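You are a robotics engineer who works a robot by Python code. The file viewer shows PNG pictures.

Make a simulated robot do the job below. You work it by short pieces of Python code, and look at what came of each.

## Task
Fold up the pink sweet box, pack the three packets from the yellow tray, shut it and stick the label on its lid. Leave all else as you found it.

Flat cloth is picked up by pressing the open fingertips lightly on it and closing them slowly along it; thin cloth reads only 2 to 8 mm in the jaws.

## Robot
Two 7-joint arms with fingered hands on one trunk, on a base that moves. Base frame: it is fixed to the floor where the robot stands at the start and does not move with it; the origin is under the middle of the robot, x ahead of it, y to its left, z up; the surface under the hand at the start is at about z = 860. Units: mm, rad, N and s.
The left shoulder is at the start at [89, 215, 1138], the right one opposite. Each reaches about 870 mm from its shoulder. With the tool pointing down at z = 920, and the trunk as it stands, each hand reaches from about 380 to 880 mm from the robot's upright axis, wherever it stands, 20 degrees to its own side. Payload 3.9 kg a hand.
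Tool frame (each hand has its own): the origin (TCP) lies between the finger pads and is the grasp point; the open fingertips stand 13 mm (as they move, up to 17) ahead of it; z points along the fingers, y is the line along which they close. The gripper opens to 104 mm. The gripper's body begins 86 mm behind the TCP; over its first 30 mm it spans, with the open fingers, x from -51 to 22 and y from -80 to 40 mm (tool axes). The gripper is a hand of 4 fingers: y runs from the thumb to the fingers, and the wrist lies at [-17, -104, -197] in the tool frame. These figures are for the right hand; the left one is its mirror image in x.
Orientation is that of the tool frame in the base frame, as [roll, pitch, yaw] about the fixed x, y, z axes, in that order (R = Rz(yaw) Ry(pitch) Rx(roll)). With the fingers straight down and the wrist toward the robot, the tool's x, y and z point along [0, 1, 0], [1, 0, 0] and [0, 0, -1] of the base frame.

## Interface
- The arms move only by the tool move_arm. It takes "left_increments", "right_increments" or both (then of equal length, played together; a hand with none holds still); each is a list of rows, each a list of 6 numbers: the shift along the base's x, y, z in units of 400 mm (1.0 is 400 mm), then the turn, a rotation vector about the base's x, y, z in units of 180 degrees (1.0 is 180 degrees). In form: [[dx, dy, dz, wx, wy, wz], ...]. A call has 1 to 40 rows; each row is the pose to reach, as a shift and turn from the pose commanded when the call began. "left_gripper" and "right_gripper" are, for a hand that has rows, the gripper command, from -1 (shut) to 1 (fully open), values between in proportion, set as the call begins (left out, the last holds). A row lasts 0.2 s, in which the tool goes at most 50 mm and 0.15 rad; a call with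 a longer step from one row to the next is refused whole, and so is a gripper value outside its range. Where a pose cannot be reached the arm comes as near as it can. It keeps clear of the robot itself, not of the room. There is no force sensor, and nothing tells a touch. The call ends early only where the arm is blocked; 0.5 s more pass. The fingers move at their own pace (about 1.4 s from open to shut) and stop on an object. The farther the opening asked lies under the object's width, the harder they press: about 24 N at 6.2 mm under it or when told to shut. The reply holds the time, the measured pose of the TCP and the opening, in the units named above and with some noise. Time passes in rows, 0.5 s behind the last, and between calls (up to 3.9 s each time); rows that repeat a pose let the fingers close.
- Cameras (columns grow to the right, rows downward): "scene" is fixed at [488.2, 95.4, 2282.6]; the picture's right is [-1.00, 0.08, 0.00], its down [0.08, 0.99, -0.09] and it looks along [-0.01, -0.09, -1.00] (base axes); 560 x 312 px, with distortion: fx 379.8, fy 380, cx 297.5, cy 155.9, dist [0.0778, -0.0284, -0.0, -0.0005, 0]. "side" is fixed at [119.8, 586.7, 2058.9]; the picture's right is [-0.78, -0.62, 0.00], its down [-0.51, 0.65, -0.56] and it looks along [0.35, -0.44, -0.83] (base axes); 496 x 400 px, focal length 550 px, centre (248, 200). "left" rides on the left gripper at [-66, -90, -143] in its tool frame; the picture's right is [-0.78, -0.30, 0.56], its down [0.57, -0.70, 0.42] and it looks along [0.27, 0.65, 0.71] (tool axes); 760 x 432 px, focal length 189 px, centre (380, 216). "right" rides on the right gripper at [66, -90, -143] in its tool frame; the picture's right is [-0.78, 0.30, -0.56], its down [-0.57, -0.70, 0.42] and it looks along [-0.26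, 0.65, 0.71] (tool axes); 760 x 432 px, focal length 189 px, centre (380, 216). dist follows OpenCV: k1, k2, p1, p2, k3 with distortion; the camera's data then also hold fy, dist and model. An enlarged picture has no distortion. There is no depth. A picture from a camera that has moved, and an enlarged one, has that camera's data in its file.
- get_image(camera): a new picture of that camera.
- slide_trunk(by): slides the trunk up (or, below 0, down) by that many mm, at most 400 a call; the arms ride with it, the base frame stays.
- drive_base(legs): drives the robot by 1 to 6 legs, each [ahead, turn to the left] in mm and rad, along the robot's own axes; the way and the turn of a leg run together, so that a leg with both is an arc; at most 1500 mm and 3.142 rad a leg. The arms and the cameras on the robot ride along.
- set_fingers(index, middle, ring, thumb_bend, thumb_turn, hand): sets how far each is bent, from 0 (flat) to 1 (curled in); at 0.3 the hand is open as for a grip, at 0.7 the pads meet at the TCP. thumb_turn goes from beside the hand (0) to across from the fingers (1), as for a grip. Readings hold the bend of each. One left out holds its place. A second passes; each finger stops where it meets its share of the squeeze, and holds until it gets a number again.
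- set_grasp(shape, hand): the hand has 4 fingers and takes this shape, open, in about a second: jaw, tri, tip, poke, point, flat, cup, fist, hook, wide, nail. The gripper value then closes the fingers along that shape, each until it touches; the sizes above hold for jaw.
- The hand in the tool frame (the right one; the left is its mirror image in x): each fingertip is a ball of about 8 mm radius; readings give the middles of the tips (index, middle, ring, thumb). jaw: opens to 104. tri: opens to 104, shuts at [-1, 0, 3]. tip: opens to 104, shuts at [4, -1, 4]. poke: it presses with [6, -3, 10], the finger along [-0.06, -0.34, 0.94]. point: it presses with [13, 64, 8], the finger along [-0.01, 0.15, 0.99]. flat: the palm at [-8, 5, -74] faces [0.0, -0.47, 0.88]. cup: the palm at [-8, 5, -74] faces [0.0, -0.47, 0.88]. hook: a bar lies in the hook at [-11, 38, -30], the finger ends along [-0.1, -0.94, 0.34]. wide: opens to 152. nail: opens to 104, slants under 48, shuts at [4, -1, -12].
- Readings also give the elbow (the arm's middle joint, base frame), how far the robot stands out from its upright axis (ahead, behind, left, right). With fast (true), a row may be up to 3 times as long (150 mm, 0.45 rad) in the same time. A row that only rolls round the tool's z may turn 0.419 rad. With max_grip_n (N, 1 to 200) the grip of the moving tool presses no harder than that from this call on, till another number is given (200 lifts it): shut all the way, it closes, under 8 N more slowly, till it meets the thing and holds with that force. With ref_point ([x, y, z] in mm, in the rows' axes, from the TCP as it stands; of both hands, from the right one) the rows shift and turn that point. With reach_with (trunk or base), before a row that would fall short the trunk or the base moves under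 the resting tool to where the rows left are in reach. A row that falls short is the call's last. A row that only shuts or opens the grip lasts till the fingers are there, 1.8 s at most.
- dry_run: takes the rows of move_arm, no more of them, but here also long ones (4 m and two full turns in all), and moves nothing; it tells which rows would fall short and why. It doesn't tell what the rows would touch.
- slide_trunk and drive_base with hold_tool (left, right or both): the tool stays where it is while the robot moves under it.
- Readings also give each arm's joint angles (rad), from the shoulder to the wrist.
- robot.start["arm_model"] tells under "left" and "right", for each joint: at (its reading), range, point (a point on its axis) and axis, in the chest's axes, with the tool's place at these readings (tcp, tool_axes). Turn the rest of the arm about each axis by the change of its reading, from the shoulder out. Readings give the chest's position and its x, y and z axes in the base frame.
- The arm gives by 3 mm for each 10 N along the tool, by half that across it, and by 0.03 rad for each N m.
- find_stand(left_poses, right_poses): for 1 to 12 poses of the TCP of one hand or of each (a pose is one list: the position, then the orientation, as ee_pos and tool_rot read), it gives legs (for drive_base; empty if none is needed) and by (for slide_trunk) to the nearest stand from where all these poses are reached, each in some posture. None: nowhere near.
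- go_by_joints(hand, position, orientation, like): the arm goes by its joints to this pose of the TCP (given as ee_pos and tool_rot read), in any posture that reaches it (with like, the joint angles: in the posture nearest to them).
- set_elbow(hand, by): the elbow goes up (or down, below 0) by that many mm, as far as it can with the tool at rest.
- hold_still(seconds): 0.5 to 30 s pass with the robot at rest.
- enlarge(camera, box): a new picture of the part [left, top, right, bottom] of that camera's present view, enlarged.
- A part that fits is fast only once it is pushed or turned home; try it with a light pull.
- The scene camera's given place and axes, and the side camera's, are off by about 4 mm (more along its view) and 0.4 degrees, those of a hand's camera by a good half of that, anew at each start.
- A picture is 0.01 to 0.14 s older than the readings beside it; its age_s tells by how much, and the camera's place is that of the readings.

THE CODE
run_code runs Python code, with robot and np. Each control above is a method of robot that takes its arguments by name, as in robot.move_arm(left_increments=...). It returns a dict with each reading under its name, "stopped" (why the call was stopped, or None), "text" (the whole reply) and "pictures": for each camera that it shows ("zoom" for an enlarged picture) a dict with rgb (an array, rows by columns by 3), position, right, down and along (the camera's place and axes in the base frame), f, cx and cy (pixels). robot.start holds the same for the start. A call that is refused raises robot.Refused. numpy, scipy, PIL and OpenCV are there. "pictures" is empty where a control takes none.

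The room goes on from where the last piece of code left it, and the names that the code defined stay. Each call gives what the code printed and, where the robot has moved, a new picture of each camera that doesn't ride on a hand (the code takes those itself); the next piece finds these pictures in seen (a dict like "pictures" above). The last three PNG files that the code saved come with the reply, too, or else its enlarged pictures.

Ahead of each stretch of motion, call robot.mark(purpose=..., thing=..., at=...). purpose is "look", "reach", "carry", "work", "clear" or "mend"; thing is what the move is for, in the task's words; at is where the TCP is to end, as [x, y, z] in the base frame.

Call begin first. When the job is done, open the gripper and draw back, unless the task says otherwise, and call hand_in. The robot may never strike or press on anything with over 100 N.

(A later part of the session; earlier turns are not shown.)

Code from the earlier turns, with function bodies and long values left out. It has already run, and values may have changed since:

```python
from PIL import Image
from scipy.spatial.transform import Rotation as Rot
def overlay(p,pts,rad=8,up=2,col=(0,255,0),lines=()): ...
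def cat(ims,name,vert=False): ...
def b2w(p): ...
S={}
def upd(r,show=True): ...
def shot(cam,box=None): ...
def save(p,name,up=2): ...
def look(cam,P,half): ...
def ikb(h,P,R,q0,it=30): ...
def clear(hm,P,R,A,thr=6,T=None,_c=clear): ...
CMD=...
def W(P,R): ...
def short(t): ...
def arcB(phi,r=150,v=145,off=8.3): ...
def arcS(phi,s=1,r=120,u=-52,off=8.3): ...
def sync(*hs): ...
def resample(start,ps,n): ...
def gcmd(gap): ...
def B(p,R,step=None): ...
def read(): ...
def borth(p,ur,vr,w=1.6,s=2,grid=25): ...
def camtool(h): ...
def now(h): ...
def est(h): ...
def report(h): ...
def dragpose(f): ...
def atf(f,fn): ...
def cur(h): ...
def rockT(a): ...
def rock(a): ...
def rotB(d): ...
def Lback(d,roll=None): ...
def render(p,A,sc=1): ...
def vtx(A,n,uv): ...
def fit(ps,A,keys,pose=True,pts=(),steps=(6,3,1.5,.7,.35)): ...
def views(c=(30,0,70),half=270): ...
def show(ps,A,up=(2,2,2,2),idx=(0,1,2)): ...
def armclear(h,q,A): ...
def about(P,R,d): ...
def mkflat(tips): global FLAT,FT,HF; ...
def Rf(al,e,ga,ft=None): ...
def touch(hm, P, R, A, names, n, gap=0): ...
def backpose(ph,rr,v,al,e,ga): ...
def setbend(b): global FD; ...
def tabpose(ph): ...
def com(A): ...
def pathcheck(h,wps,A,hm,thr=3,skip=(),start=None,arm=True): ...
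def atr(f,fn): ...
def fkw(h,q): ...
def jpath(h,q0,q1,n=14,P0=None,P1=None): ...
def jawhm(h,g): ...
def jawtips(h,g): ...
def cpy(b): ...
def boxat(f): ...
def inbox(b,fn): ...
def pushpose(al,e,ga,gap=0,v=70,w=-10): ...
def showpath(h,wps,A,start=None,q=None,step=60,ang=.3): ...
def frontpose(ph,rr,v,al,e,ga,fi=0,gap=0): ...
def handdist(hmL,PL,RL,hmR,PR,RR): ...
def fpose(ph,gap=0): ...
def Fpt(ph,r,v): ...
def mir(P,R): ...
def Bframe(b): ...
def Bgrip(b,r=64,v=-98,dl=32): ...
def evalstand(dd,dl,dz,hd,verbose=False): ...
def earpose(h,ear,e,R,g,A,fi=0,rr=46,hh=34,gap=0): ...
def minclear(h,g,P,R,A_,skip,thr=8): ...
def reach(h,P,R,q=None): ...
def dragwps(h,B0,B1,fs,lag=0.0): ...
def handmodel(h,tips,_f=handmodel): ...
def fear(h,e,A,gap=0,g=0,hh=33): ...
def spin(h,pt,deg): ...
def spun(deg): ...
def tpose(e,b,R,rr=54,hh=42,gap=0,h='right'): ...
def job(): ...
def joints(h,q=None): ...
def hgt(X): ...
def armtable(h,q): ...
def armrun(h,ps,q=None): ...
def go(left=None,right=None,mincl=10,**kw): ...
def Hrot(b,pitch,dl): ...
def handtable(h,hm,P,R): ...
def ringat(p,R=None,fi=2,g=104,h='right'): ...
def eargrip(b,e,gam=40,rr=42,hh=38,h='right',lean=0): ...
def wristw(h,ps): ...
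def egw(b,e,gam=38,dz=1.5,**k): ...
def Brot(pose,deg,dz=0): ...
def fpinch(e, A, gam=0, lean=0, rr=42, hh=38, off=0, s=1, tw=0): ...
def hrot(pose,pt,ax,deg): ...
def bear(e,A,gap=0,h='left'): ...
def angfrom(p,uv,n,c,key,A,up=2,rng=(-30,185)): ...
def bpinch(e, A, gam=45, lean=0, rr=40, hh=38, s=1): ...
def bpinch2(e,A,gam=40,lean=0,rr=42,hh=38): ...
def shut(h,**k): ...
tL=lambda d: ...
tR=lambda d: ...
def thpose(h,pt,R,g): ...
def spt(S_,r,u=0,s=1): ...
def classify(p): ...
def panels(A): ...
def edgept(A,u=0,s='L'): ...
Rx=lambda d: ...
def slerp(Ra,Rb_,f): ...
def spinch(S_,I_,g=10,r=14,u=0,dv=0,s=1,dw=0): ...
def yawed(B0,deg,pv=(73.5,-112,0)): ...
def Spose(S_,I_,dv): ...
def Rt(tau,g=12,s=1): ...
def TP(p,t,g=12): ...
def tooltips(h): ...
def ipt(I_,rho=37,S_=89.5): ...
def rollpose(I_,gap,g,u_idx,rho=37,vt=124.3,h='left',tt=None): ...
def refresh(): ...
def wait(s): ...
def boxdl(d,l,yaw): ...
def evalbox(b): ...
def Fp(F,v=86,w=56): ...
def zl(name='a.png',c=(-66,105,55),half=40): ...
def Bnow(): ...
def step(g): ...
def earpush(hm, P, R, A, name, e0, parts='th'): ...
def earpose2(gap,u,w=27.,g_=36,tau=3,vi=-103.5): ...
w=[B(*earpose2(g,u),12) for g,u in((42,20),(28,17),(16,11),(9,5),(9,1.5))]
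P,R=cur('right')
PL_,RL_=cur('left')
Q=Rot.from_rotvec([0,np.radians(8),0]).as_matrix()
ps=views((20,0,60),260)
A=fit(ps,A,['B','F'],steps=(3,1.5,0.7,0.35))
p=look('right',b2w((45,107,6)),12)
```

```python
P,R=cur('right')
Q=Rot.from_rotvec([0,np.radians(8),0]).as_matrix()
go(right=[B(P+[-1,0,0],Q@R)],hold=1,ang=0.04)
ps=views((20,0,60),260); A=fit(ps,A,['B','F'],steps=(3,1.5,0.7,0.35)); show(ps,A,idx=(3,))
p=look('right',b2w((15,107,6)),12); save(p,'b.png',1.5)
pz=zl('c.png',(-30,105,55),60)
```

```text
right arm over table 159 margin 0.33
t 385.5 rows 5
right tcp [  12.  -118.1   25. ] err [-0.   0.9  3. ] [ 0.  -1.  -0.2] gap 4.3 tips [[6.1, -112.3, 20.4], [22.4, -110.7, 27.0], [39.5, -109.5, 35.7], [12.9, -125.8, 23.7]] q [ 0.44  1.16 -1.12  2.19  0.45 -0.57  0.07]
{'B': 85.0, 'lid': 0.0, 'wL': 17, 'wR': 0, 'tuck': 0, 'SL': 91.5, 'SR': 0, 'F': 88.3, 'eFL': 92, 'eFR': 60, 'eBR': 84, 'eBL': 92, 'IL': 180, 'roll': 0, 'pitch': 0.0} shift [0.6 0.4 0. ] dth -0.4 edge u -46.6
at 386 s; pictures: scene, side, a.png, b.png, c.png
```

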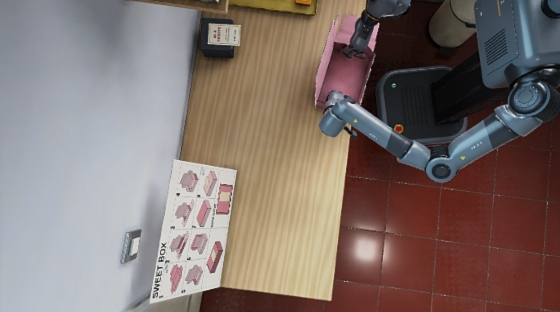

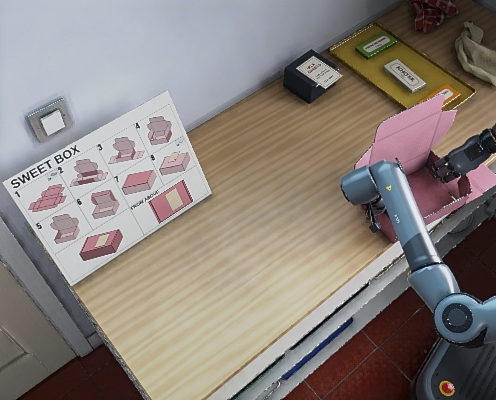

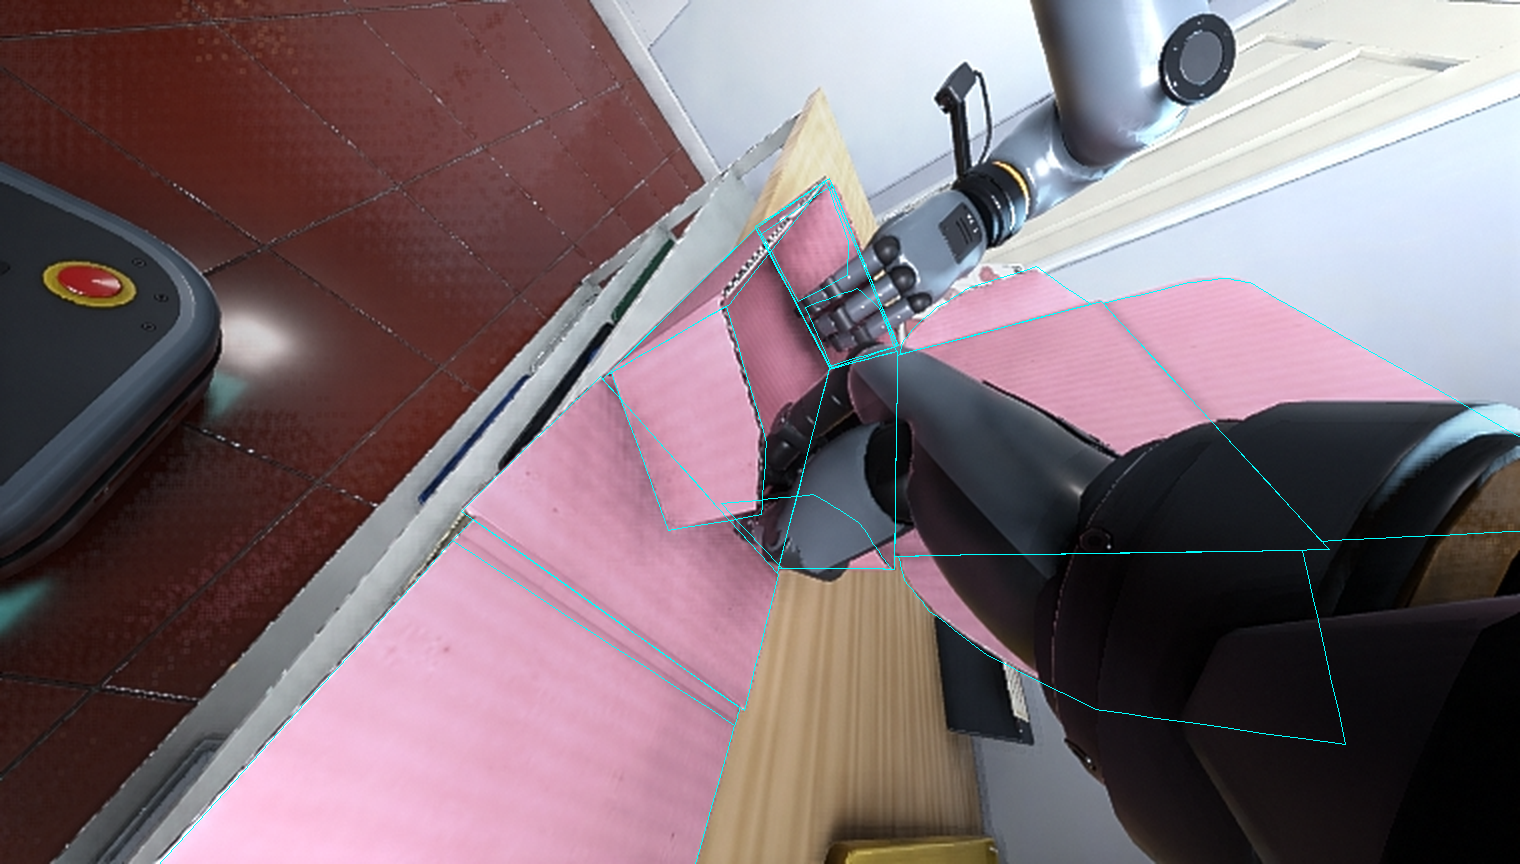

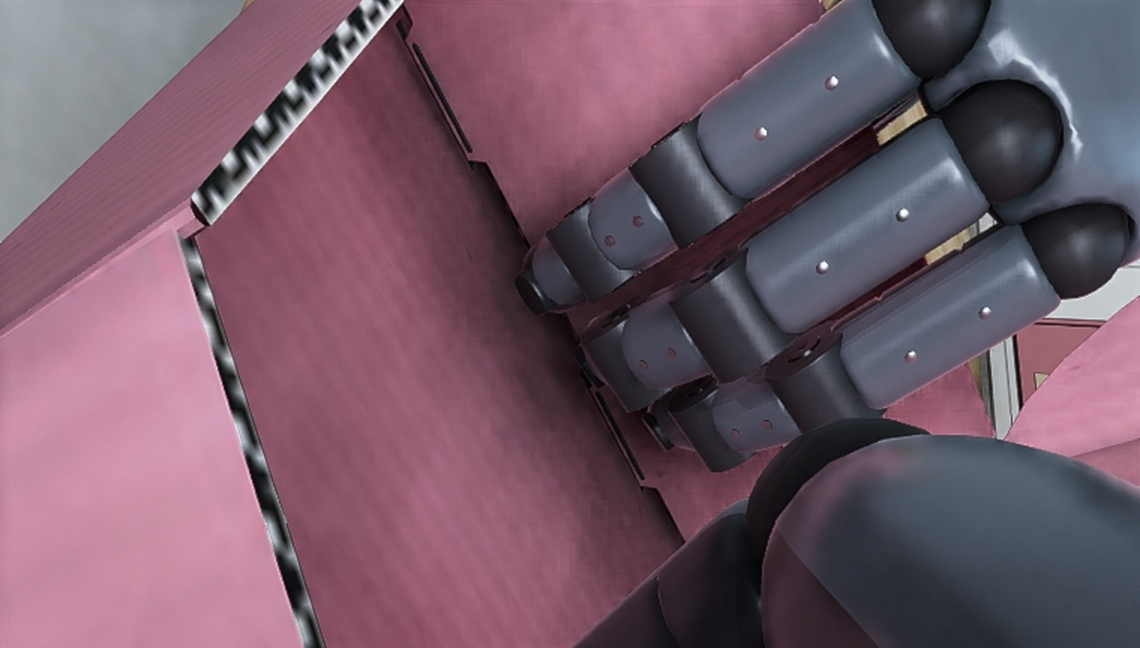

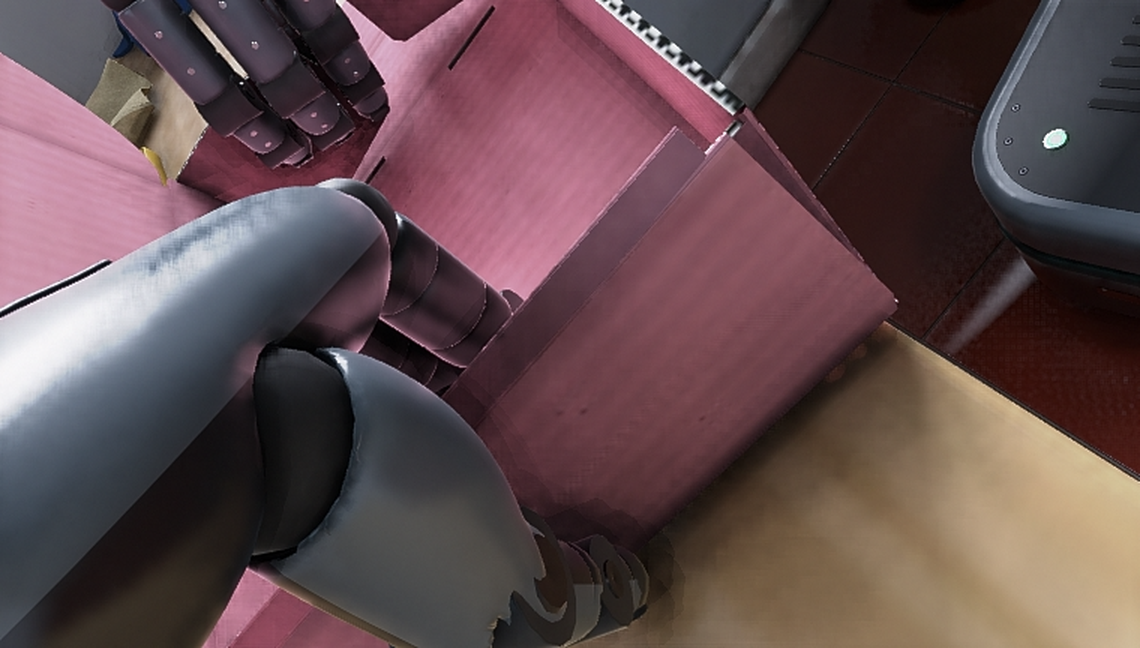

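```python
p=look('right',b2w((5,-125,25)),30); save(p,'a.png',1.5)
p=look('left',b2w((10,-112,15)),25); save(p,'b.png',1.5)
p=shot('left',[250,230,420,330]); save(p,'c.png',1.5)
print(S['text'][-900:])
```

```text
5, 0.66, 0.68, 0.66, 1.0]
left_fingertips: [[-8.2, 14.2, 3.9], [11.0, 13.6, 4.4], [30.0, 9.9, 0.7], [-0.3, -16.4, 3.1]]
left_joint angles: [0.689, 0.641, -0.709, 1.491, 1.487, -1.391, -1.452]
left_elbow: [39.8, 47.0, 1107.1]
right_ee_pos: [242.0, -414.2, 887.4]
right_tool_rot: [3.07, 0.366, 2.794]
right_finger_gap: 4.3
right_shape: jaw
right_bend: [0.71, 0.71, 0.7, 0.68, 1.0]
right_fingertips: [[7.1, 5.7, 2.7], [-10.5, 7.1, 2.4], [-29.6, 8.2, 0.5], [-0.2, -7.8, 1.0]]
right_joint angles: [0.438, 1.159, -1.115, 2.192, 0.447, -0.571, 0.068]
right_elbow: [-52.9, -775.2, 1156.1]
right joints allow a turn about the tool's z of: [2.269, -4.363]
trunk travel left (down, up): [-723.0, 217.0]
robot x, y, heading: [-236.1, -309.4, 0.01]
stands out: [643.0, 240.0, 437.0, 537.0]
chest position: [-235.3, -310.0, 1270.8]
chest axes: [[1.0, 0.009, 0.0004], [-0.009, 1.0, -0.0002], [-0.0004, 0.0002, 1.0]]
at 386 s; pictures: a.png, b.png, c.png
```

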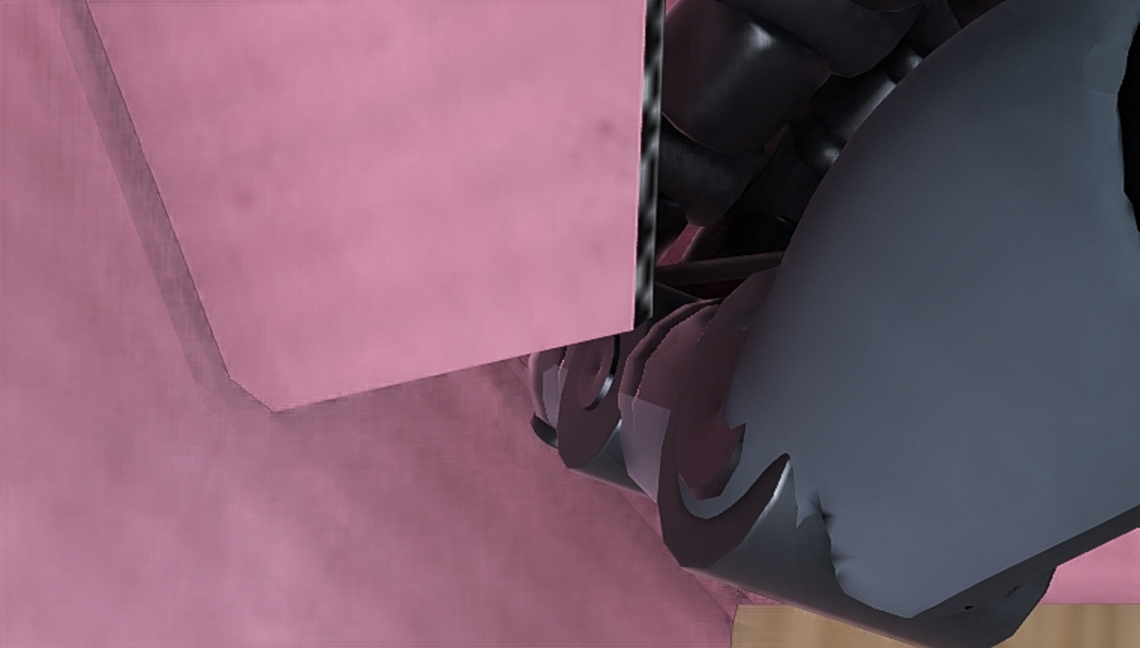

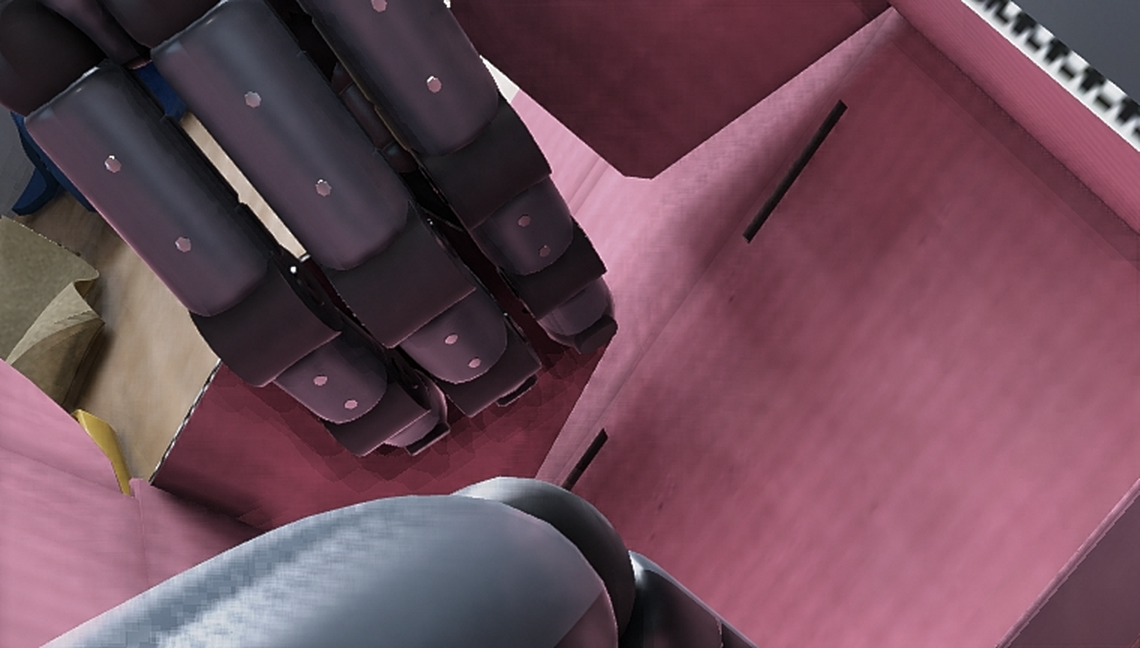

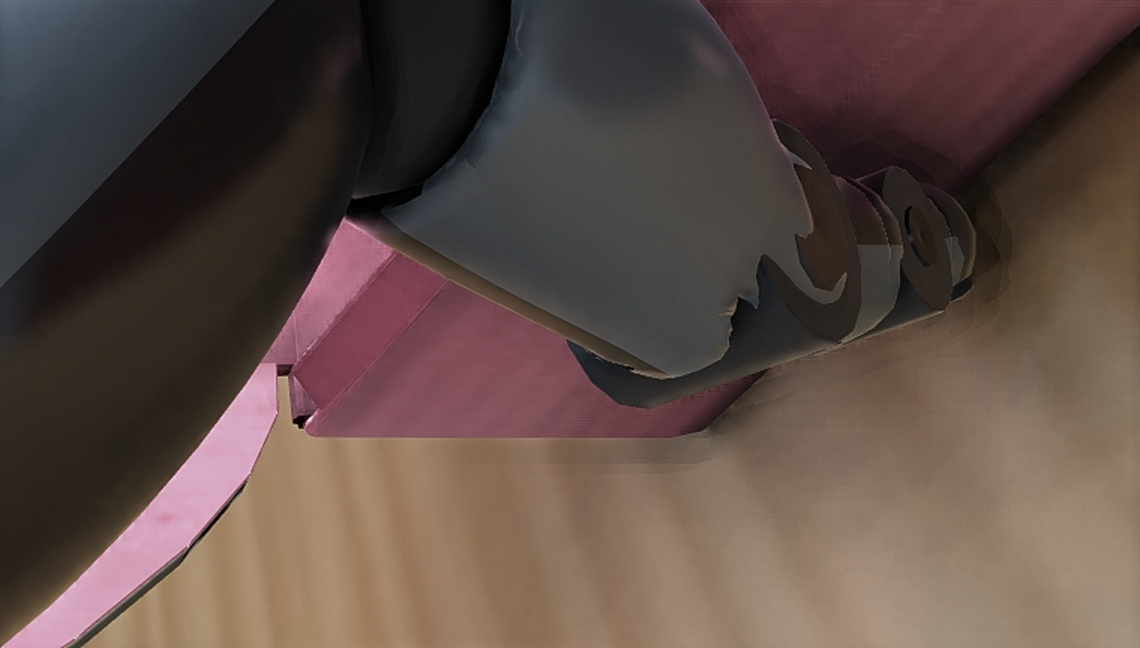

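```python
def gapF():
    p=look('left',b2w((-70,112,60)),18); return p
g0=gapF()
P,R=cur('right')
go(right=[B(*Brot((P,R),5,dz=3))],hold=1,ang=0.025)
ps=views((20,0,60),260); A=fit(ps,A,['B','F'],steps=(3,1.5,0.7,0.35))
g1=gapF(); cat([Image.fromarray(g0['rgb']),Image.fromarray(g1['rgb'])],'a.png')
p=look('right',b2w((15,107,6)),12); save(p,'b.png',1.5)
```

```text
right arm over table 164 margin 0.33
t 386.6 rows 5
right tcp [  10.7 -119.3   22. ] err [0.  0.  2.4] [-0.  -0.4 -0.1] gap 3.8 tips [[5.1, -113.6, 16.9], [20.8, -111.8, 24.8], [37.2, -110.4, 34.8], [11.7, -127.0, 20.7]] q [ 0.36  1.13 -1.09  2.19  0.29 -0.59  0.09]
{'B': 87.5, 'lid': 0.0, 'wL': 17, 'wR': 0, 'tuck': 0, 'SL': 91.5, 'SR': 0, 'F': 89.5, 'eFL': 92, 'eFR': 60, 'eBR': 84, 'eBL': 92, 'IL': 180, 'roll': 0, 'pitch': 0.0} shift [-1.  -0.4  0. ] dth 0.05 edge u -45.6
at 387 s; pictures: scene, side, a.png, b.png
```

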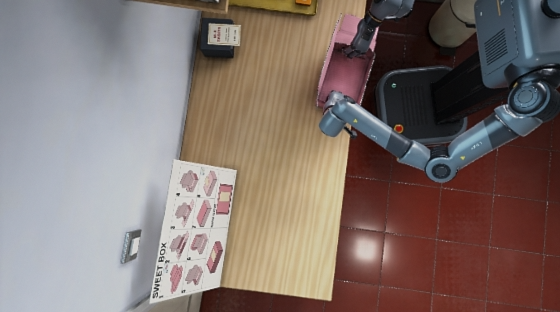

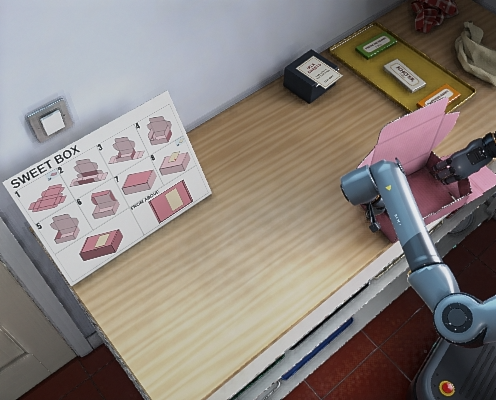

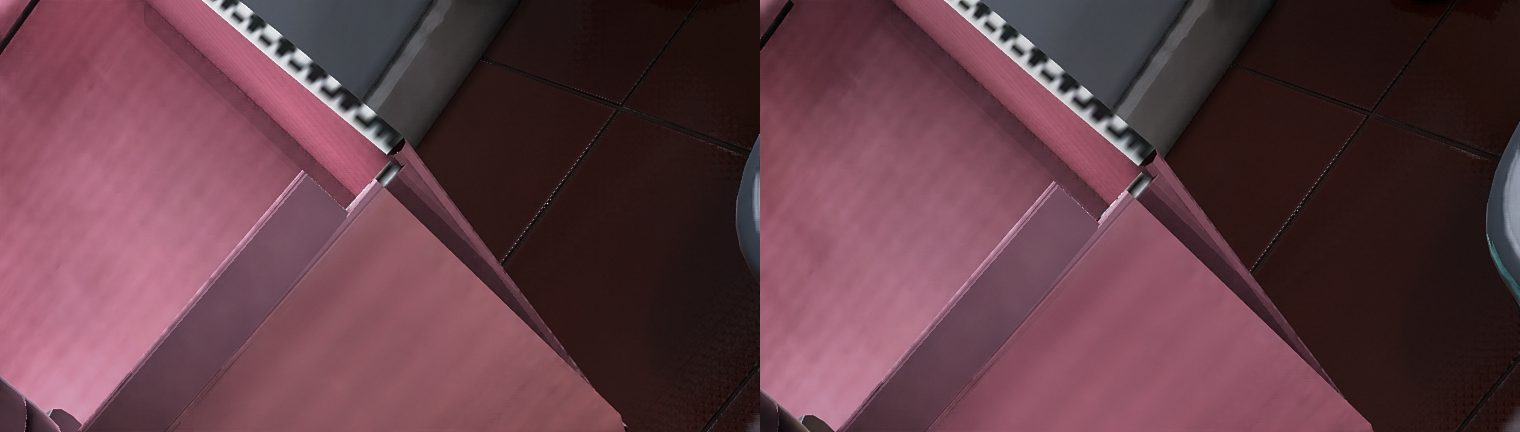

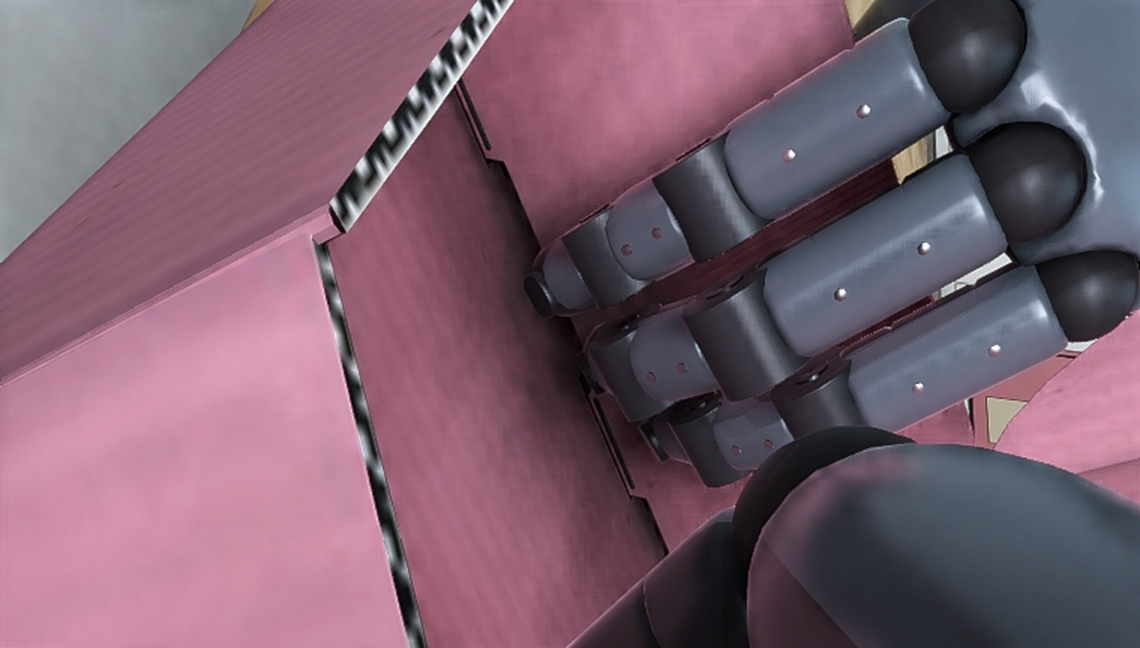

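```python
P,R=cur('right')
go(right=[B(*Brot((P,R),2,dz=0))],ang=0.02)
robot.mark(purpose='work',thing='left inner wall tabs of the pink sweet box',at=list(CMD['left'][0]))
ims=[]
def step(g):
    r=robot.move_arm(left_increments=[[0]*6]*2,left_gripper=gcmd(g),max_grip_n=200); upd(r,False)
    t=tooltips('left'); print(g,'dist',(t[:3,1]-t[3,1]).round(1),S['left_finger_gap'])
    p=look('right',b2w((0,107,6)),12); ims.append(Image.fromarray(p['rgb']).crop((230,0,530,432)))
for g in(7,):
    step(g)
cat([i.resize((600,864),Image.LANCZOS) for i in ims],'a.png'); g1=gapF(); save(g1,'b.png',1)
```

```text
right arm over table 591 margin 0.33
t 387.5 rows 2
right tcp [  11.2 -118.7   20.7] err [0.3 0.3 3.2] [-0.1 -0.1 -0.2] gap 3.5 tips [[5.8, -113.0, 15.4], [21.3, -111.2, 23.7], [37.4, -109.9, 34.2], [12.3, -126.4, 19.4]] q [ 0.34  1.11 -1.08  2.19  0.23 -0.59  0.09]
7 dist [20.2 19.8 17.4] 8.8
at 388 s; pictures: scene, side, a.png, b.png
```

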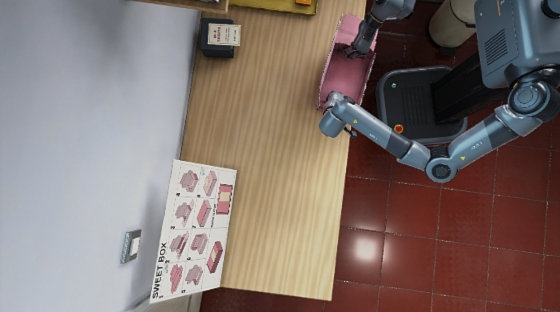

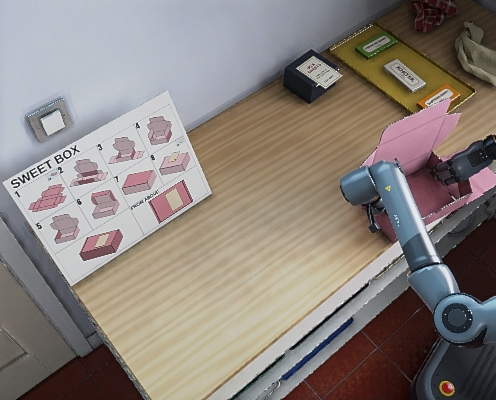

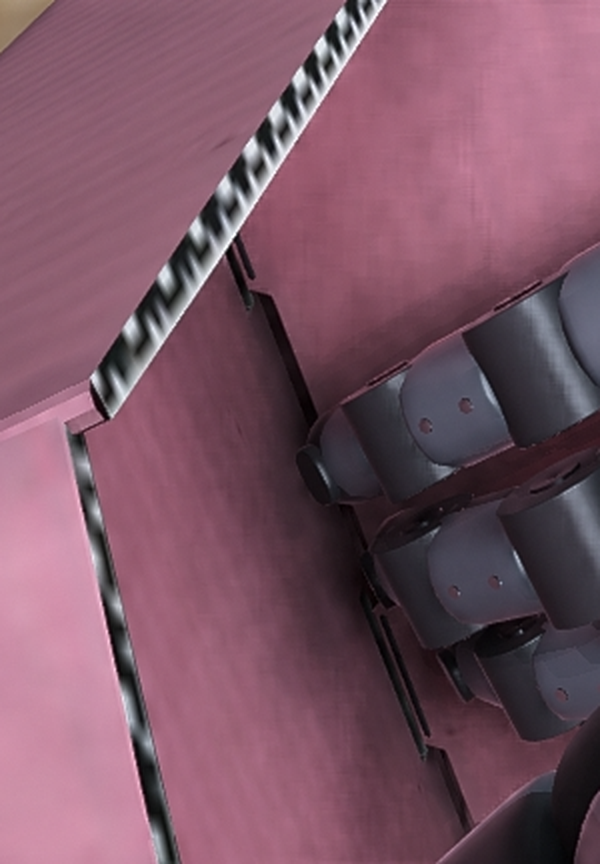

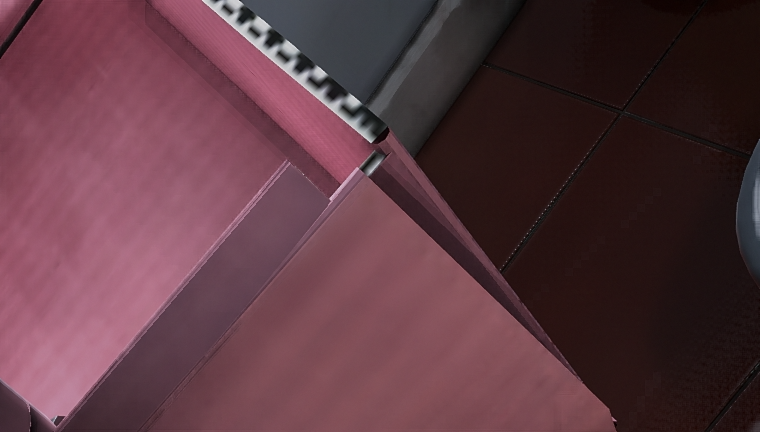

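```python
A['F']=86; A['B']=89
P,R=cur('left'); print(P.round(1),R.round(2)); hmL=jawhm('left',10)
for g_ in(30,36,42):
  for tau in(-3,-8):
    R1=Rt(tau,g_); 
    for w_ in(34,28,22):
        P1=np.array([24,111.5,w_]); c=clear(hmL,P1,R1,A,4)
        print(g_,tau,w_,{k:v for k,v in c.items() if not k.startswith(('index3','middle3','ring3','th3'))and k.split('-')[1] in('stL','F','base','lid','wL')})
q,e,m,el=ikb('left',np.array([24,111.5,28]),Rt(-5,36),np.array(S['left_joint angles'])); print(q.round(2),m,armtable('left',q))
p=look('right',b2w((10,107,70)),45); drawn=overlay(p,[],up=1.5); drawn.save('a.png')
```

```text
[ 13.1 109.2  16.3] [[ 0.98 -0.11  0.16]
 [-0.11 -0.99  0.03]
 [ 0.16 -0.05 -0.99]]
30 -3 34 {}
30 -3 28 {}
30 -3 22 {}
30 -8 34 {'th1-stL': 2.1}
30 -8 28 {'th1-stL': 1.1}
30 -8 22 {'th1-stL': 1.3}
36 -3 34 {}
36 -3 28 {}
36 -3 22 {}
36 -8 34 {'th1-stL': 1.8}
36 -8 28 {'th1-stL': 1.7}
36 -8 22 {'th1-stL': 1.9}
42 -3 34 {}
42 -3 28 {}
42 -3 22 {'palm-stL': -0.0}
42 -8 34 {'th1-stL': 2.0}
42 -8 28 {'th1-stL': 2.3}
42 -8 22 {'th1-stL': 2.7, 'palm-stL': 1.2}
[ 0.42  0.77 -0.65  1.83  1.28 -0.95 -1.54] 0.6789227316826894 153
at 388 s; pictures: a.png
```

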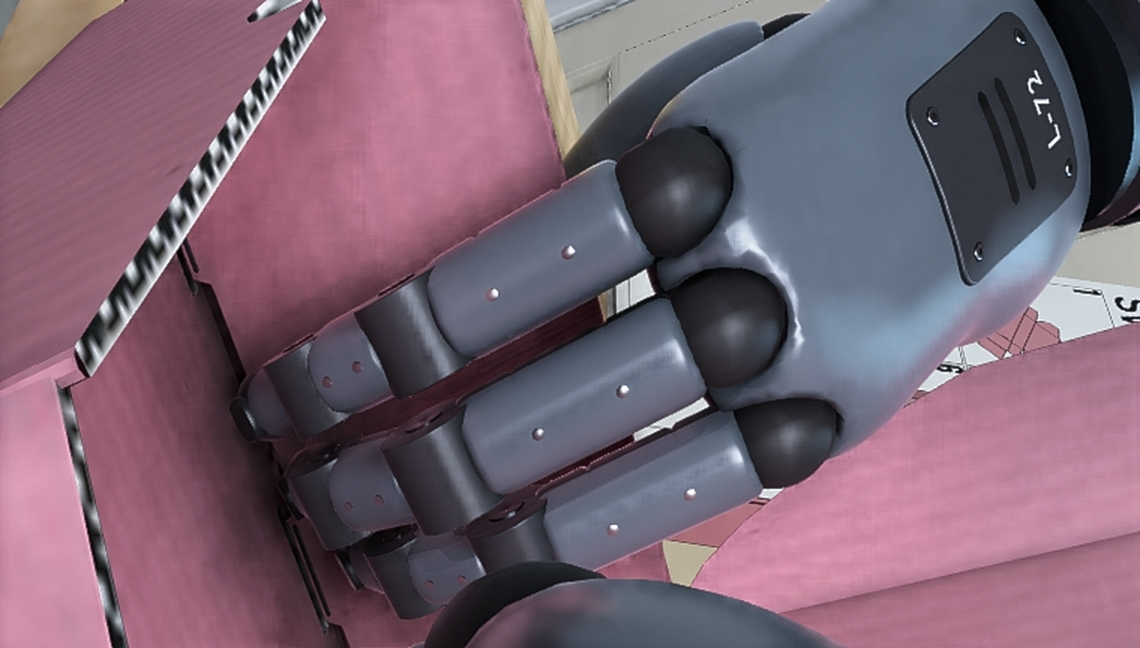

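```python
R1=Rt(-3,46)
for w_ in(36,32,28,24): print(w_,{k:v for k,v in clear(hmL,np.array([27,111.5,w_]),R1,A,7).items() if not k.startswith(('index3','middle3','ring3','th3')) and k.split('-')[1] in('stL','F','base','lid','wL')})
w=[B(np.array([20,109.6,26]),slerp(R,R1,0.4),5),B(np.array([29,110,34]),R1,5)]
robot.mark(purpose='work',thing='left double wall of the pink sweet box',at=list(w[-1][0]))
go(left=w,lg=10,ang=0.08)
p=look('right',b2w((0,107,45)),45); save(p,'a.png',1.5)
p=look('left',b2w((-40,112,70)),50); save(p,'b.png',1.5)
```

```text
36 {'th1-stL': 5.3}
32 {'th1-stL': 5.9, 'palm-stL': 4.7}
28 {'th1-stL': 6.5, 'palm-stL': 1.0}
24 {'palm-stL': -2.6}
left arm over table 118 margin 0.64
t 390.7 rows 9
left tcp [ 26.7 111.2  34.1] err [-2.3  1.2  0.1] [ 0.2  0.9 -0.2] gap 9.6 tips [[23.1, 99.3, 25.7], [36.9, 98.5, 38.1], [48.6, 98.2, 54.3], [27.5, 123.5, 32.5]] q [ 0.3   0.75 -0.56  1.87  1.3  -0.86 -1.71]
at 391 s; pictures: scene, side, a.png, b.png
```

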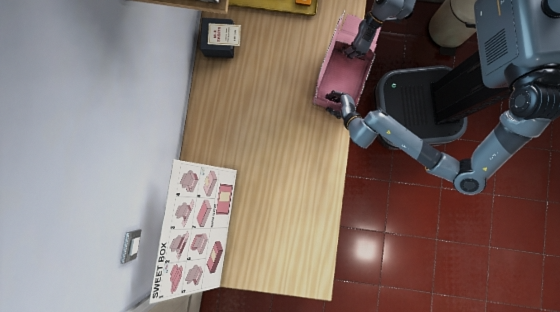

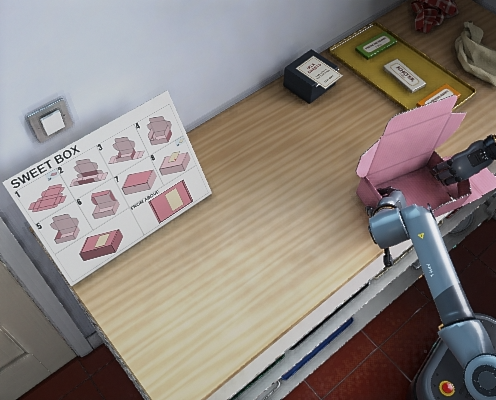

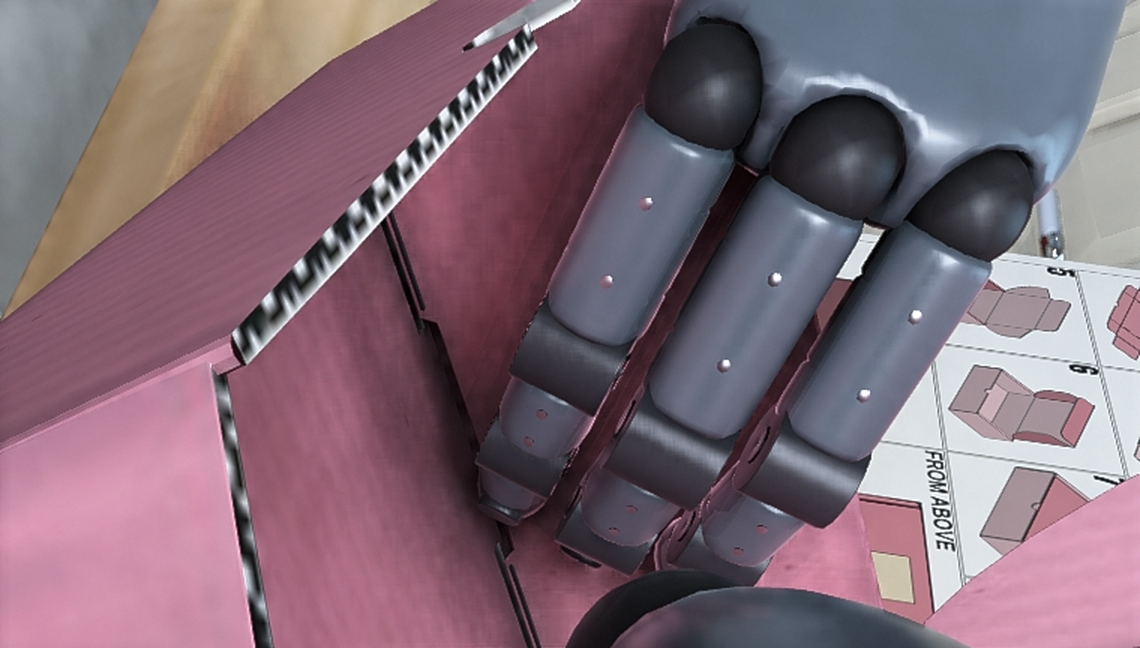

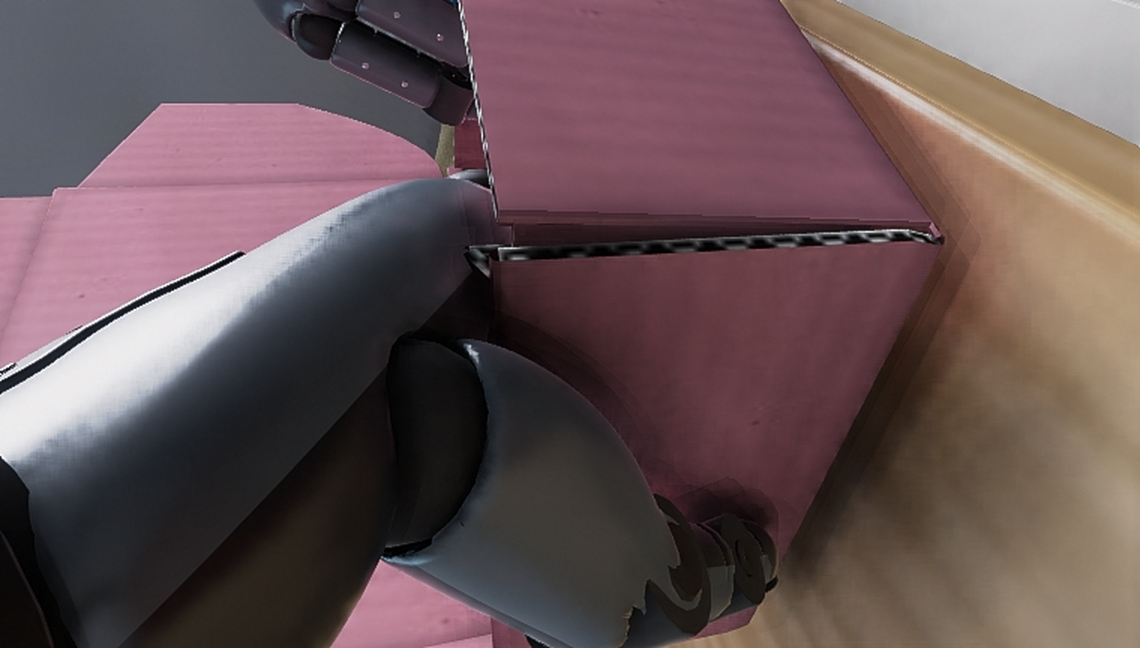

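```python
def tabs(name='a.png'):
    p=look('right',b2w((-5,107,5)),12); Image.fromarray(p['rgb']).crop((230,0,530,432)).resize((750,1080),Image.LANCZOS).save(name)
def stripend(name='b.png'):
    p=look('left',b2w((-71,112,66)),15); save(p,name,1.2)
P,R=cur('left')
go(left=[B(P+[0,0,-8],R,2)],hold=1)
tabs(); stripend()
```

```text
left arm over table 125 margin 0.65
t 392.1 rows 5
left tcp [ 26.1 110.5  26.4] err [-2.9  0.5  0.4] [-0.3  0.3 -0.1] gap 9.7 tips [[22.7, 98.5, 18.6], [36.3, 97.7, 30.6], [47.8, 97.6, 47.0], [29.2, 125.1, 26.2]] q [ 0.3   0.74 -0.56  1.85  1.3  -0.84 -1.74]
at 392 s; pictures: scene, side, a.png, b.png
```

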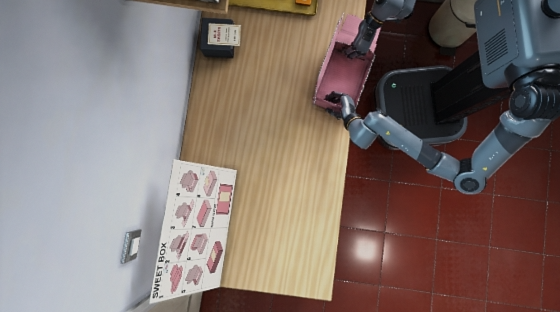

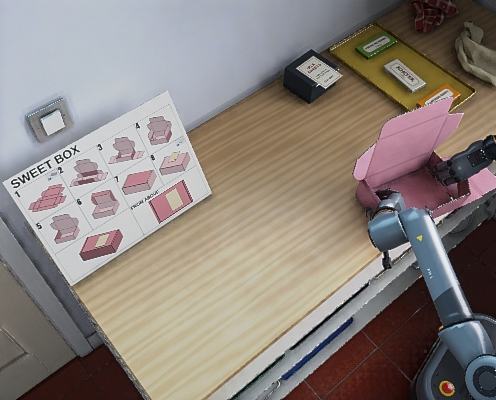

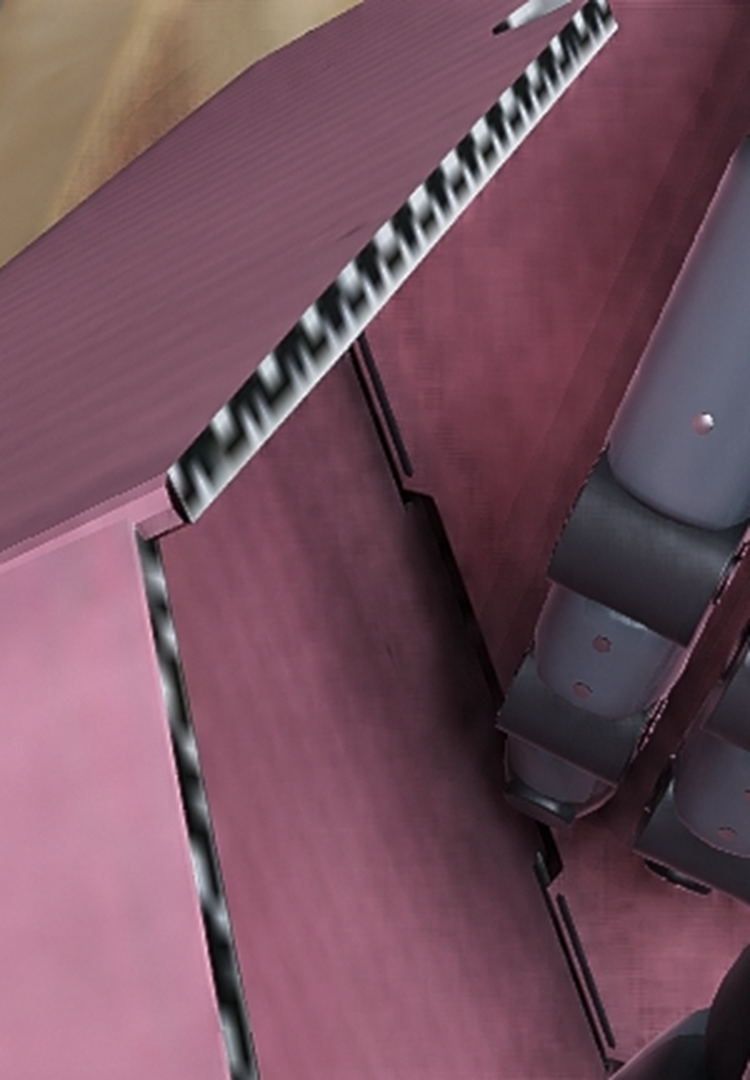

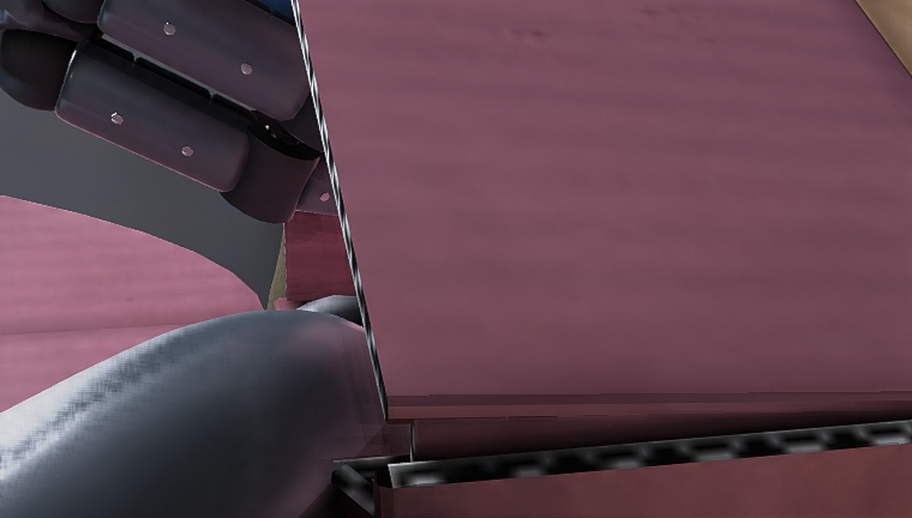

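```python
P,R=cur('left')
go(left=[B(P+[0,0,-6],R,2)],hold=1)
tabs(); p=look('left',b2w((-50,112,66)),30); save(p,'b.png',1.3)
```

```text
left arm over table 119 margin 0.67
t 393.2 rows 4
left tcp [ 26.5 110.2  21. ] err [-2.5  0.2  1. ] [-0.3  0.3 -0.1] gap 10.2 tips [[23.6, 96.4, 12.0], [36.8, 97.5, 25.2], [48.4, 98.0, 41.2], [29.4, 126.5, 19.7]] q [ 0.29  0.73 -0.57  1.84  1.31 -0.83 -1.75]
at 393 s; pictures: scene, side, a.png, b.png
```

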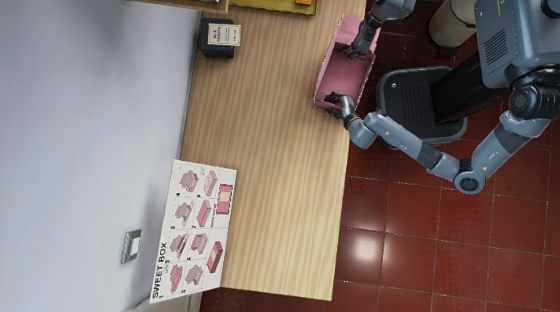

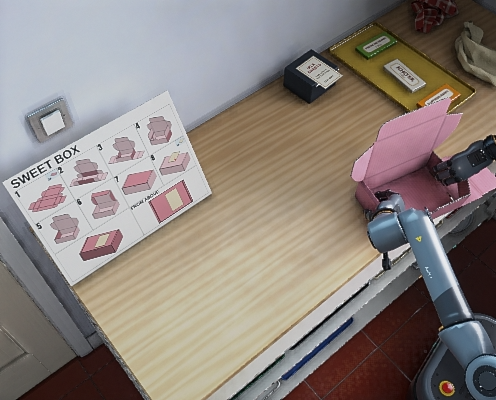

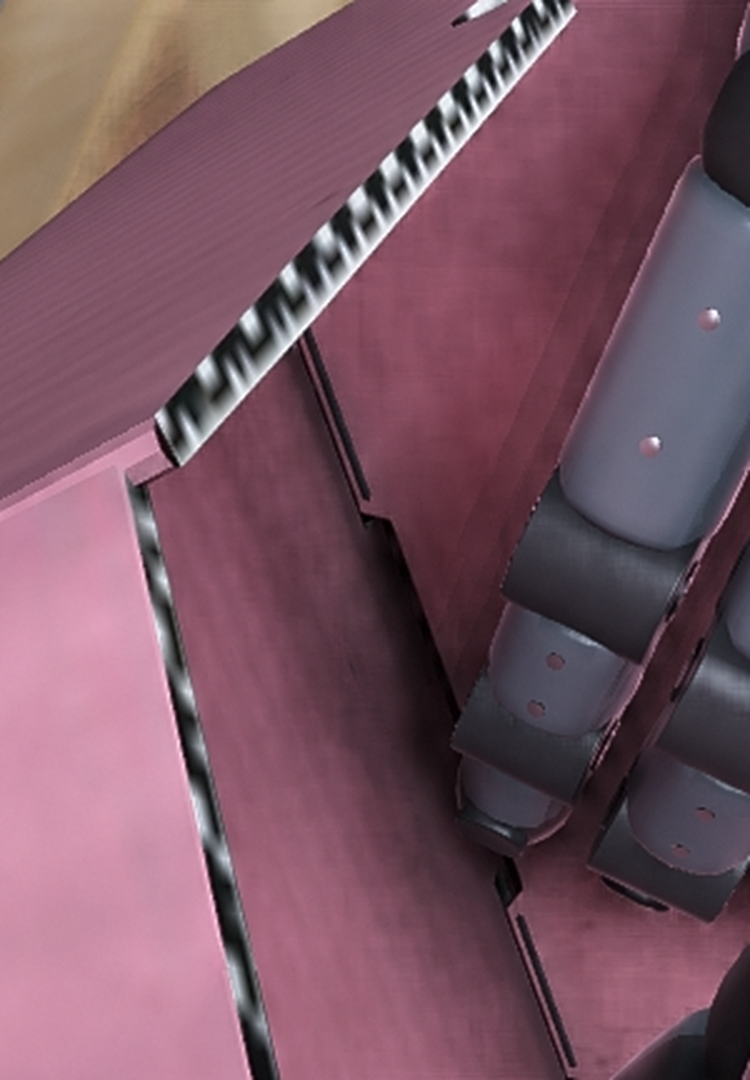

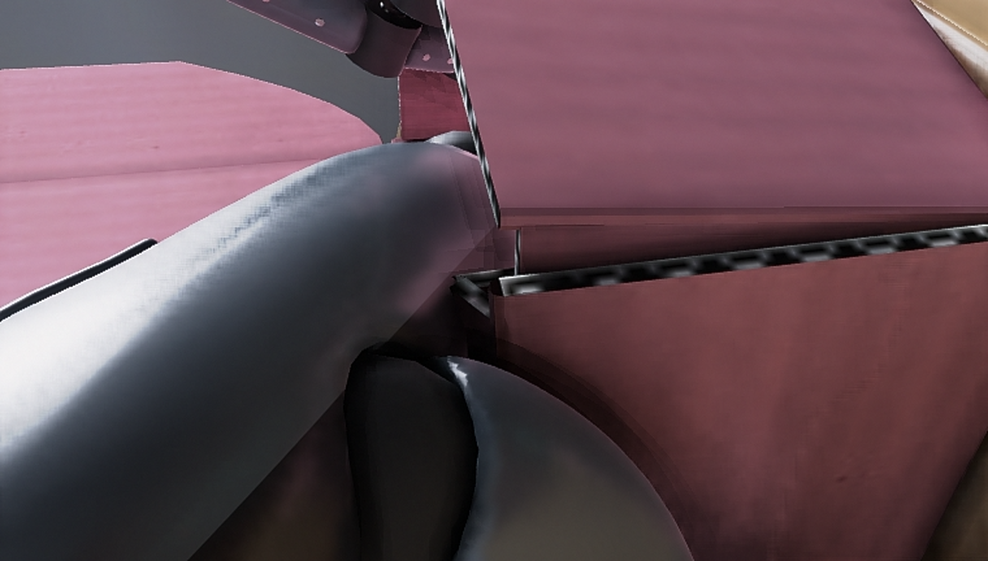

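```python
P,R=cur('left')
R1=Rt(-7,48)
go(left=[B(P+[0,0,0],R1)],lg=6.5,ang=0.02,hold=1)
tabs(); p=look('left',b2w((-50,112,66)),30); save(p,'b.png',1.3)
```

```text
left arm over table 123 margin 0.64
t 394.7 rows 5
left tcp [ 27.  111.9  20.7] err [-2.   1.9  0.7] [ 0.   0.3 -0.1] gap 8.4 tips [[23.4, 102.2, 11.2], [37.6, 100.4, 24.4], [47.3, 99.2, 41.4], [28.5, 123.0, 20.7]] q [ 0.28  0.74 -0.6   1.87  1.2  -0.81 -1.73]
at 395 s; pictures: scene, side, a.png, b.png
```

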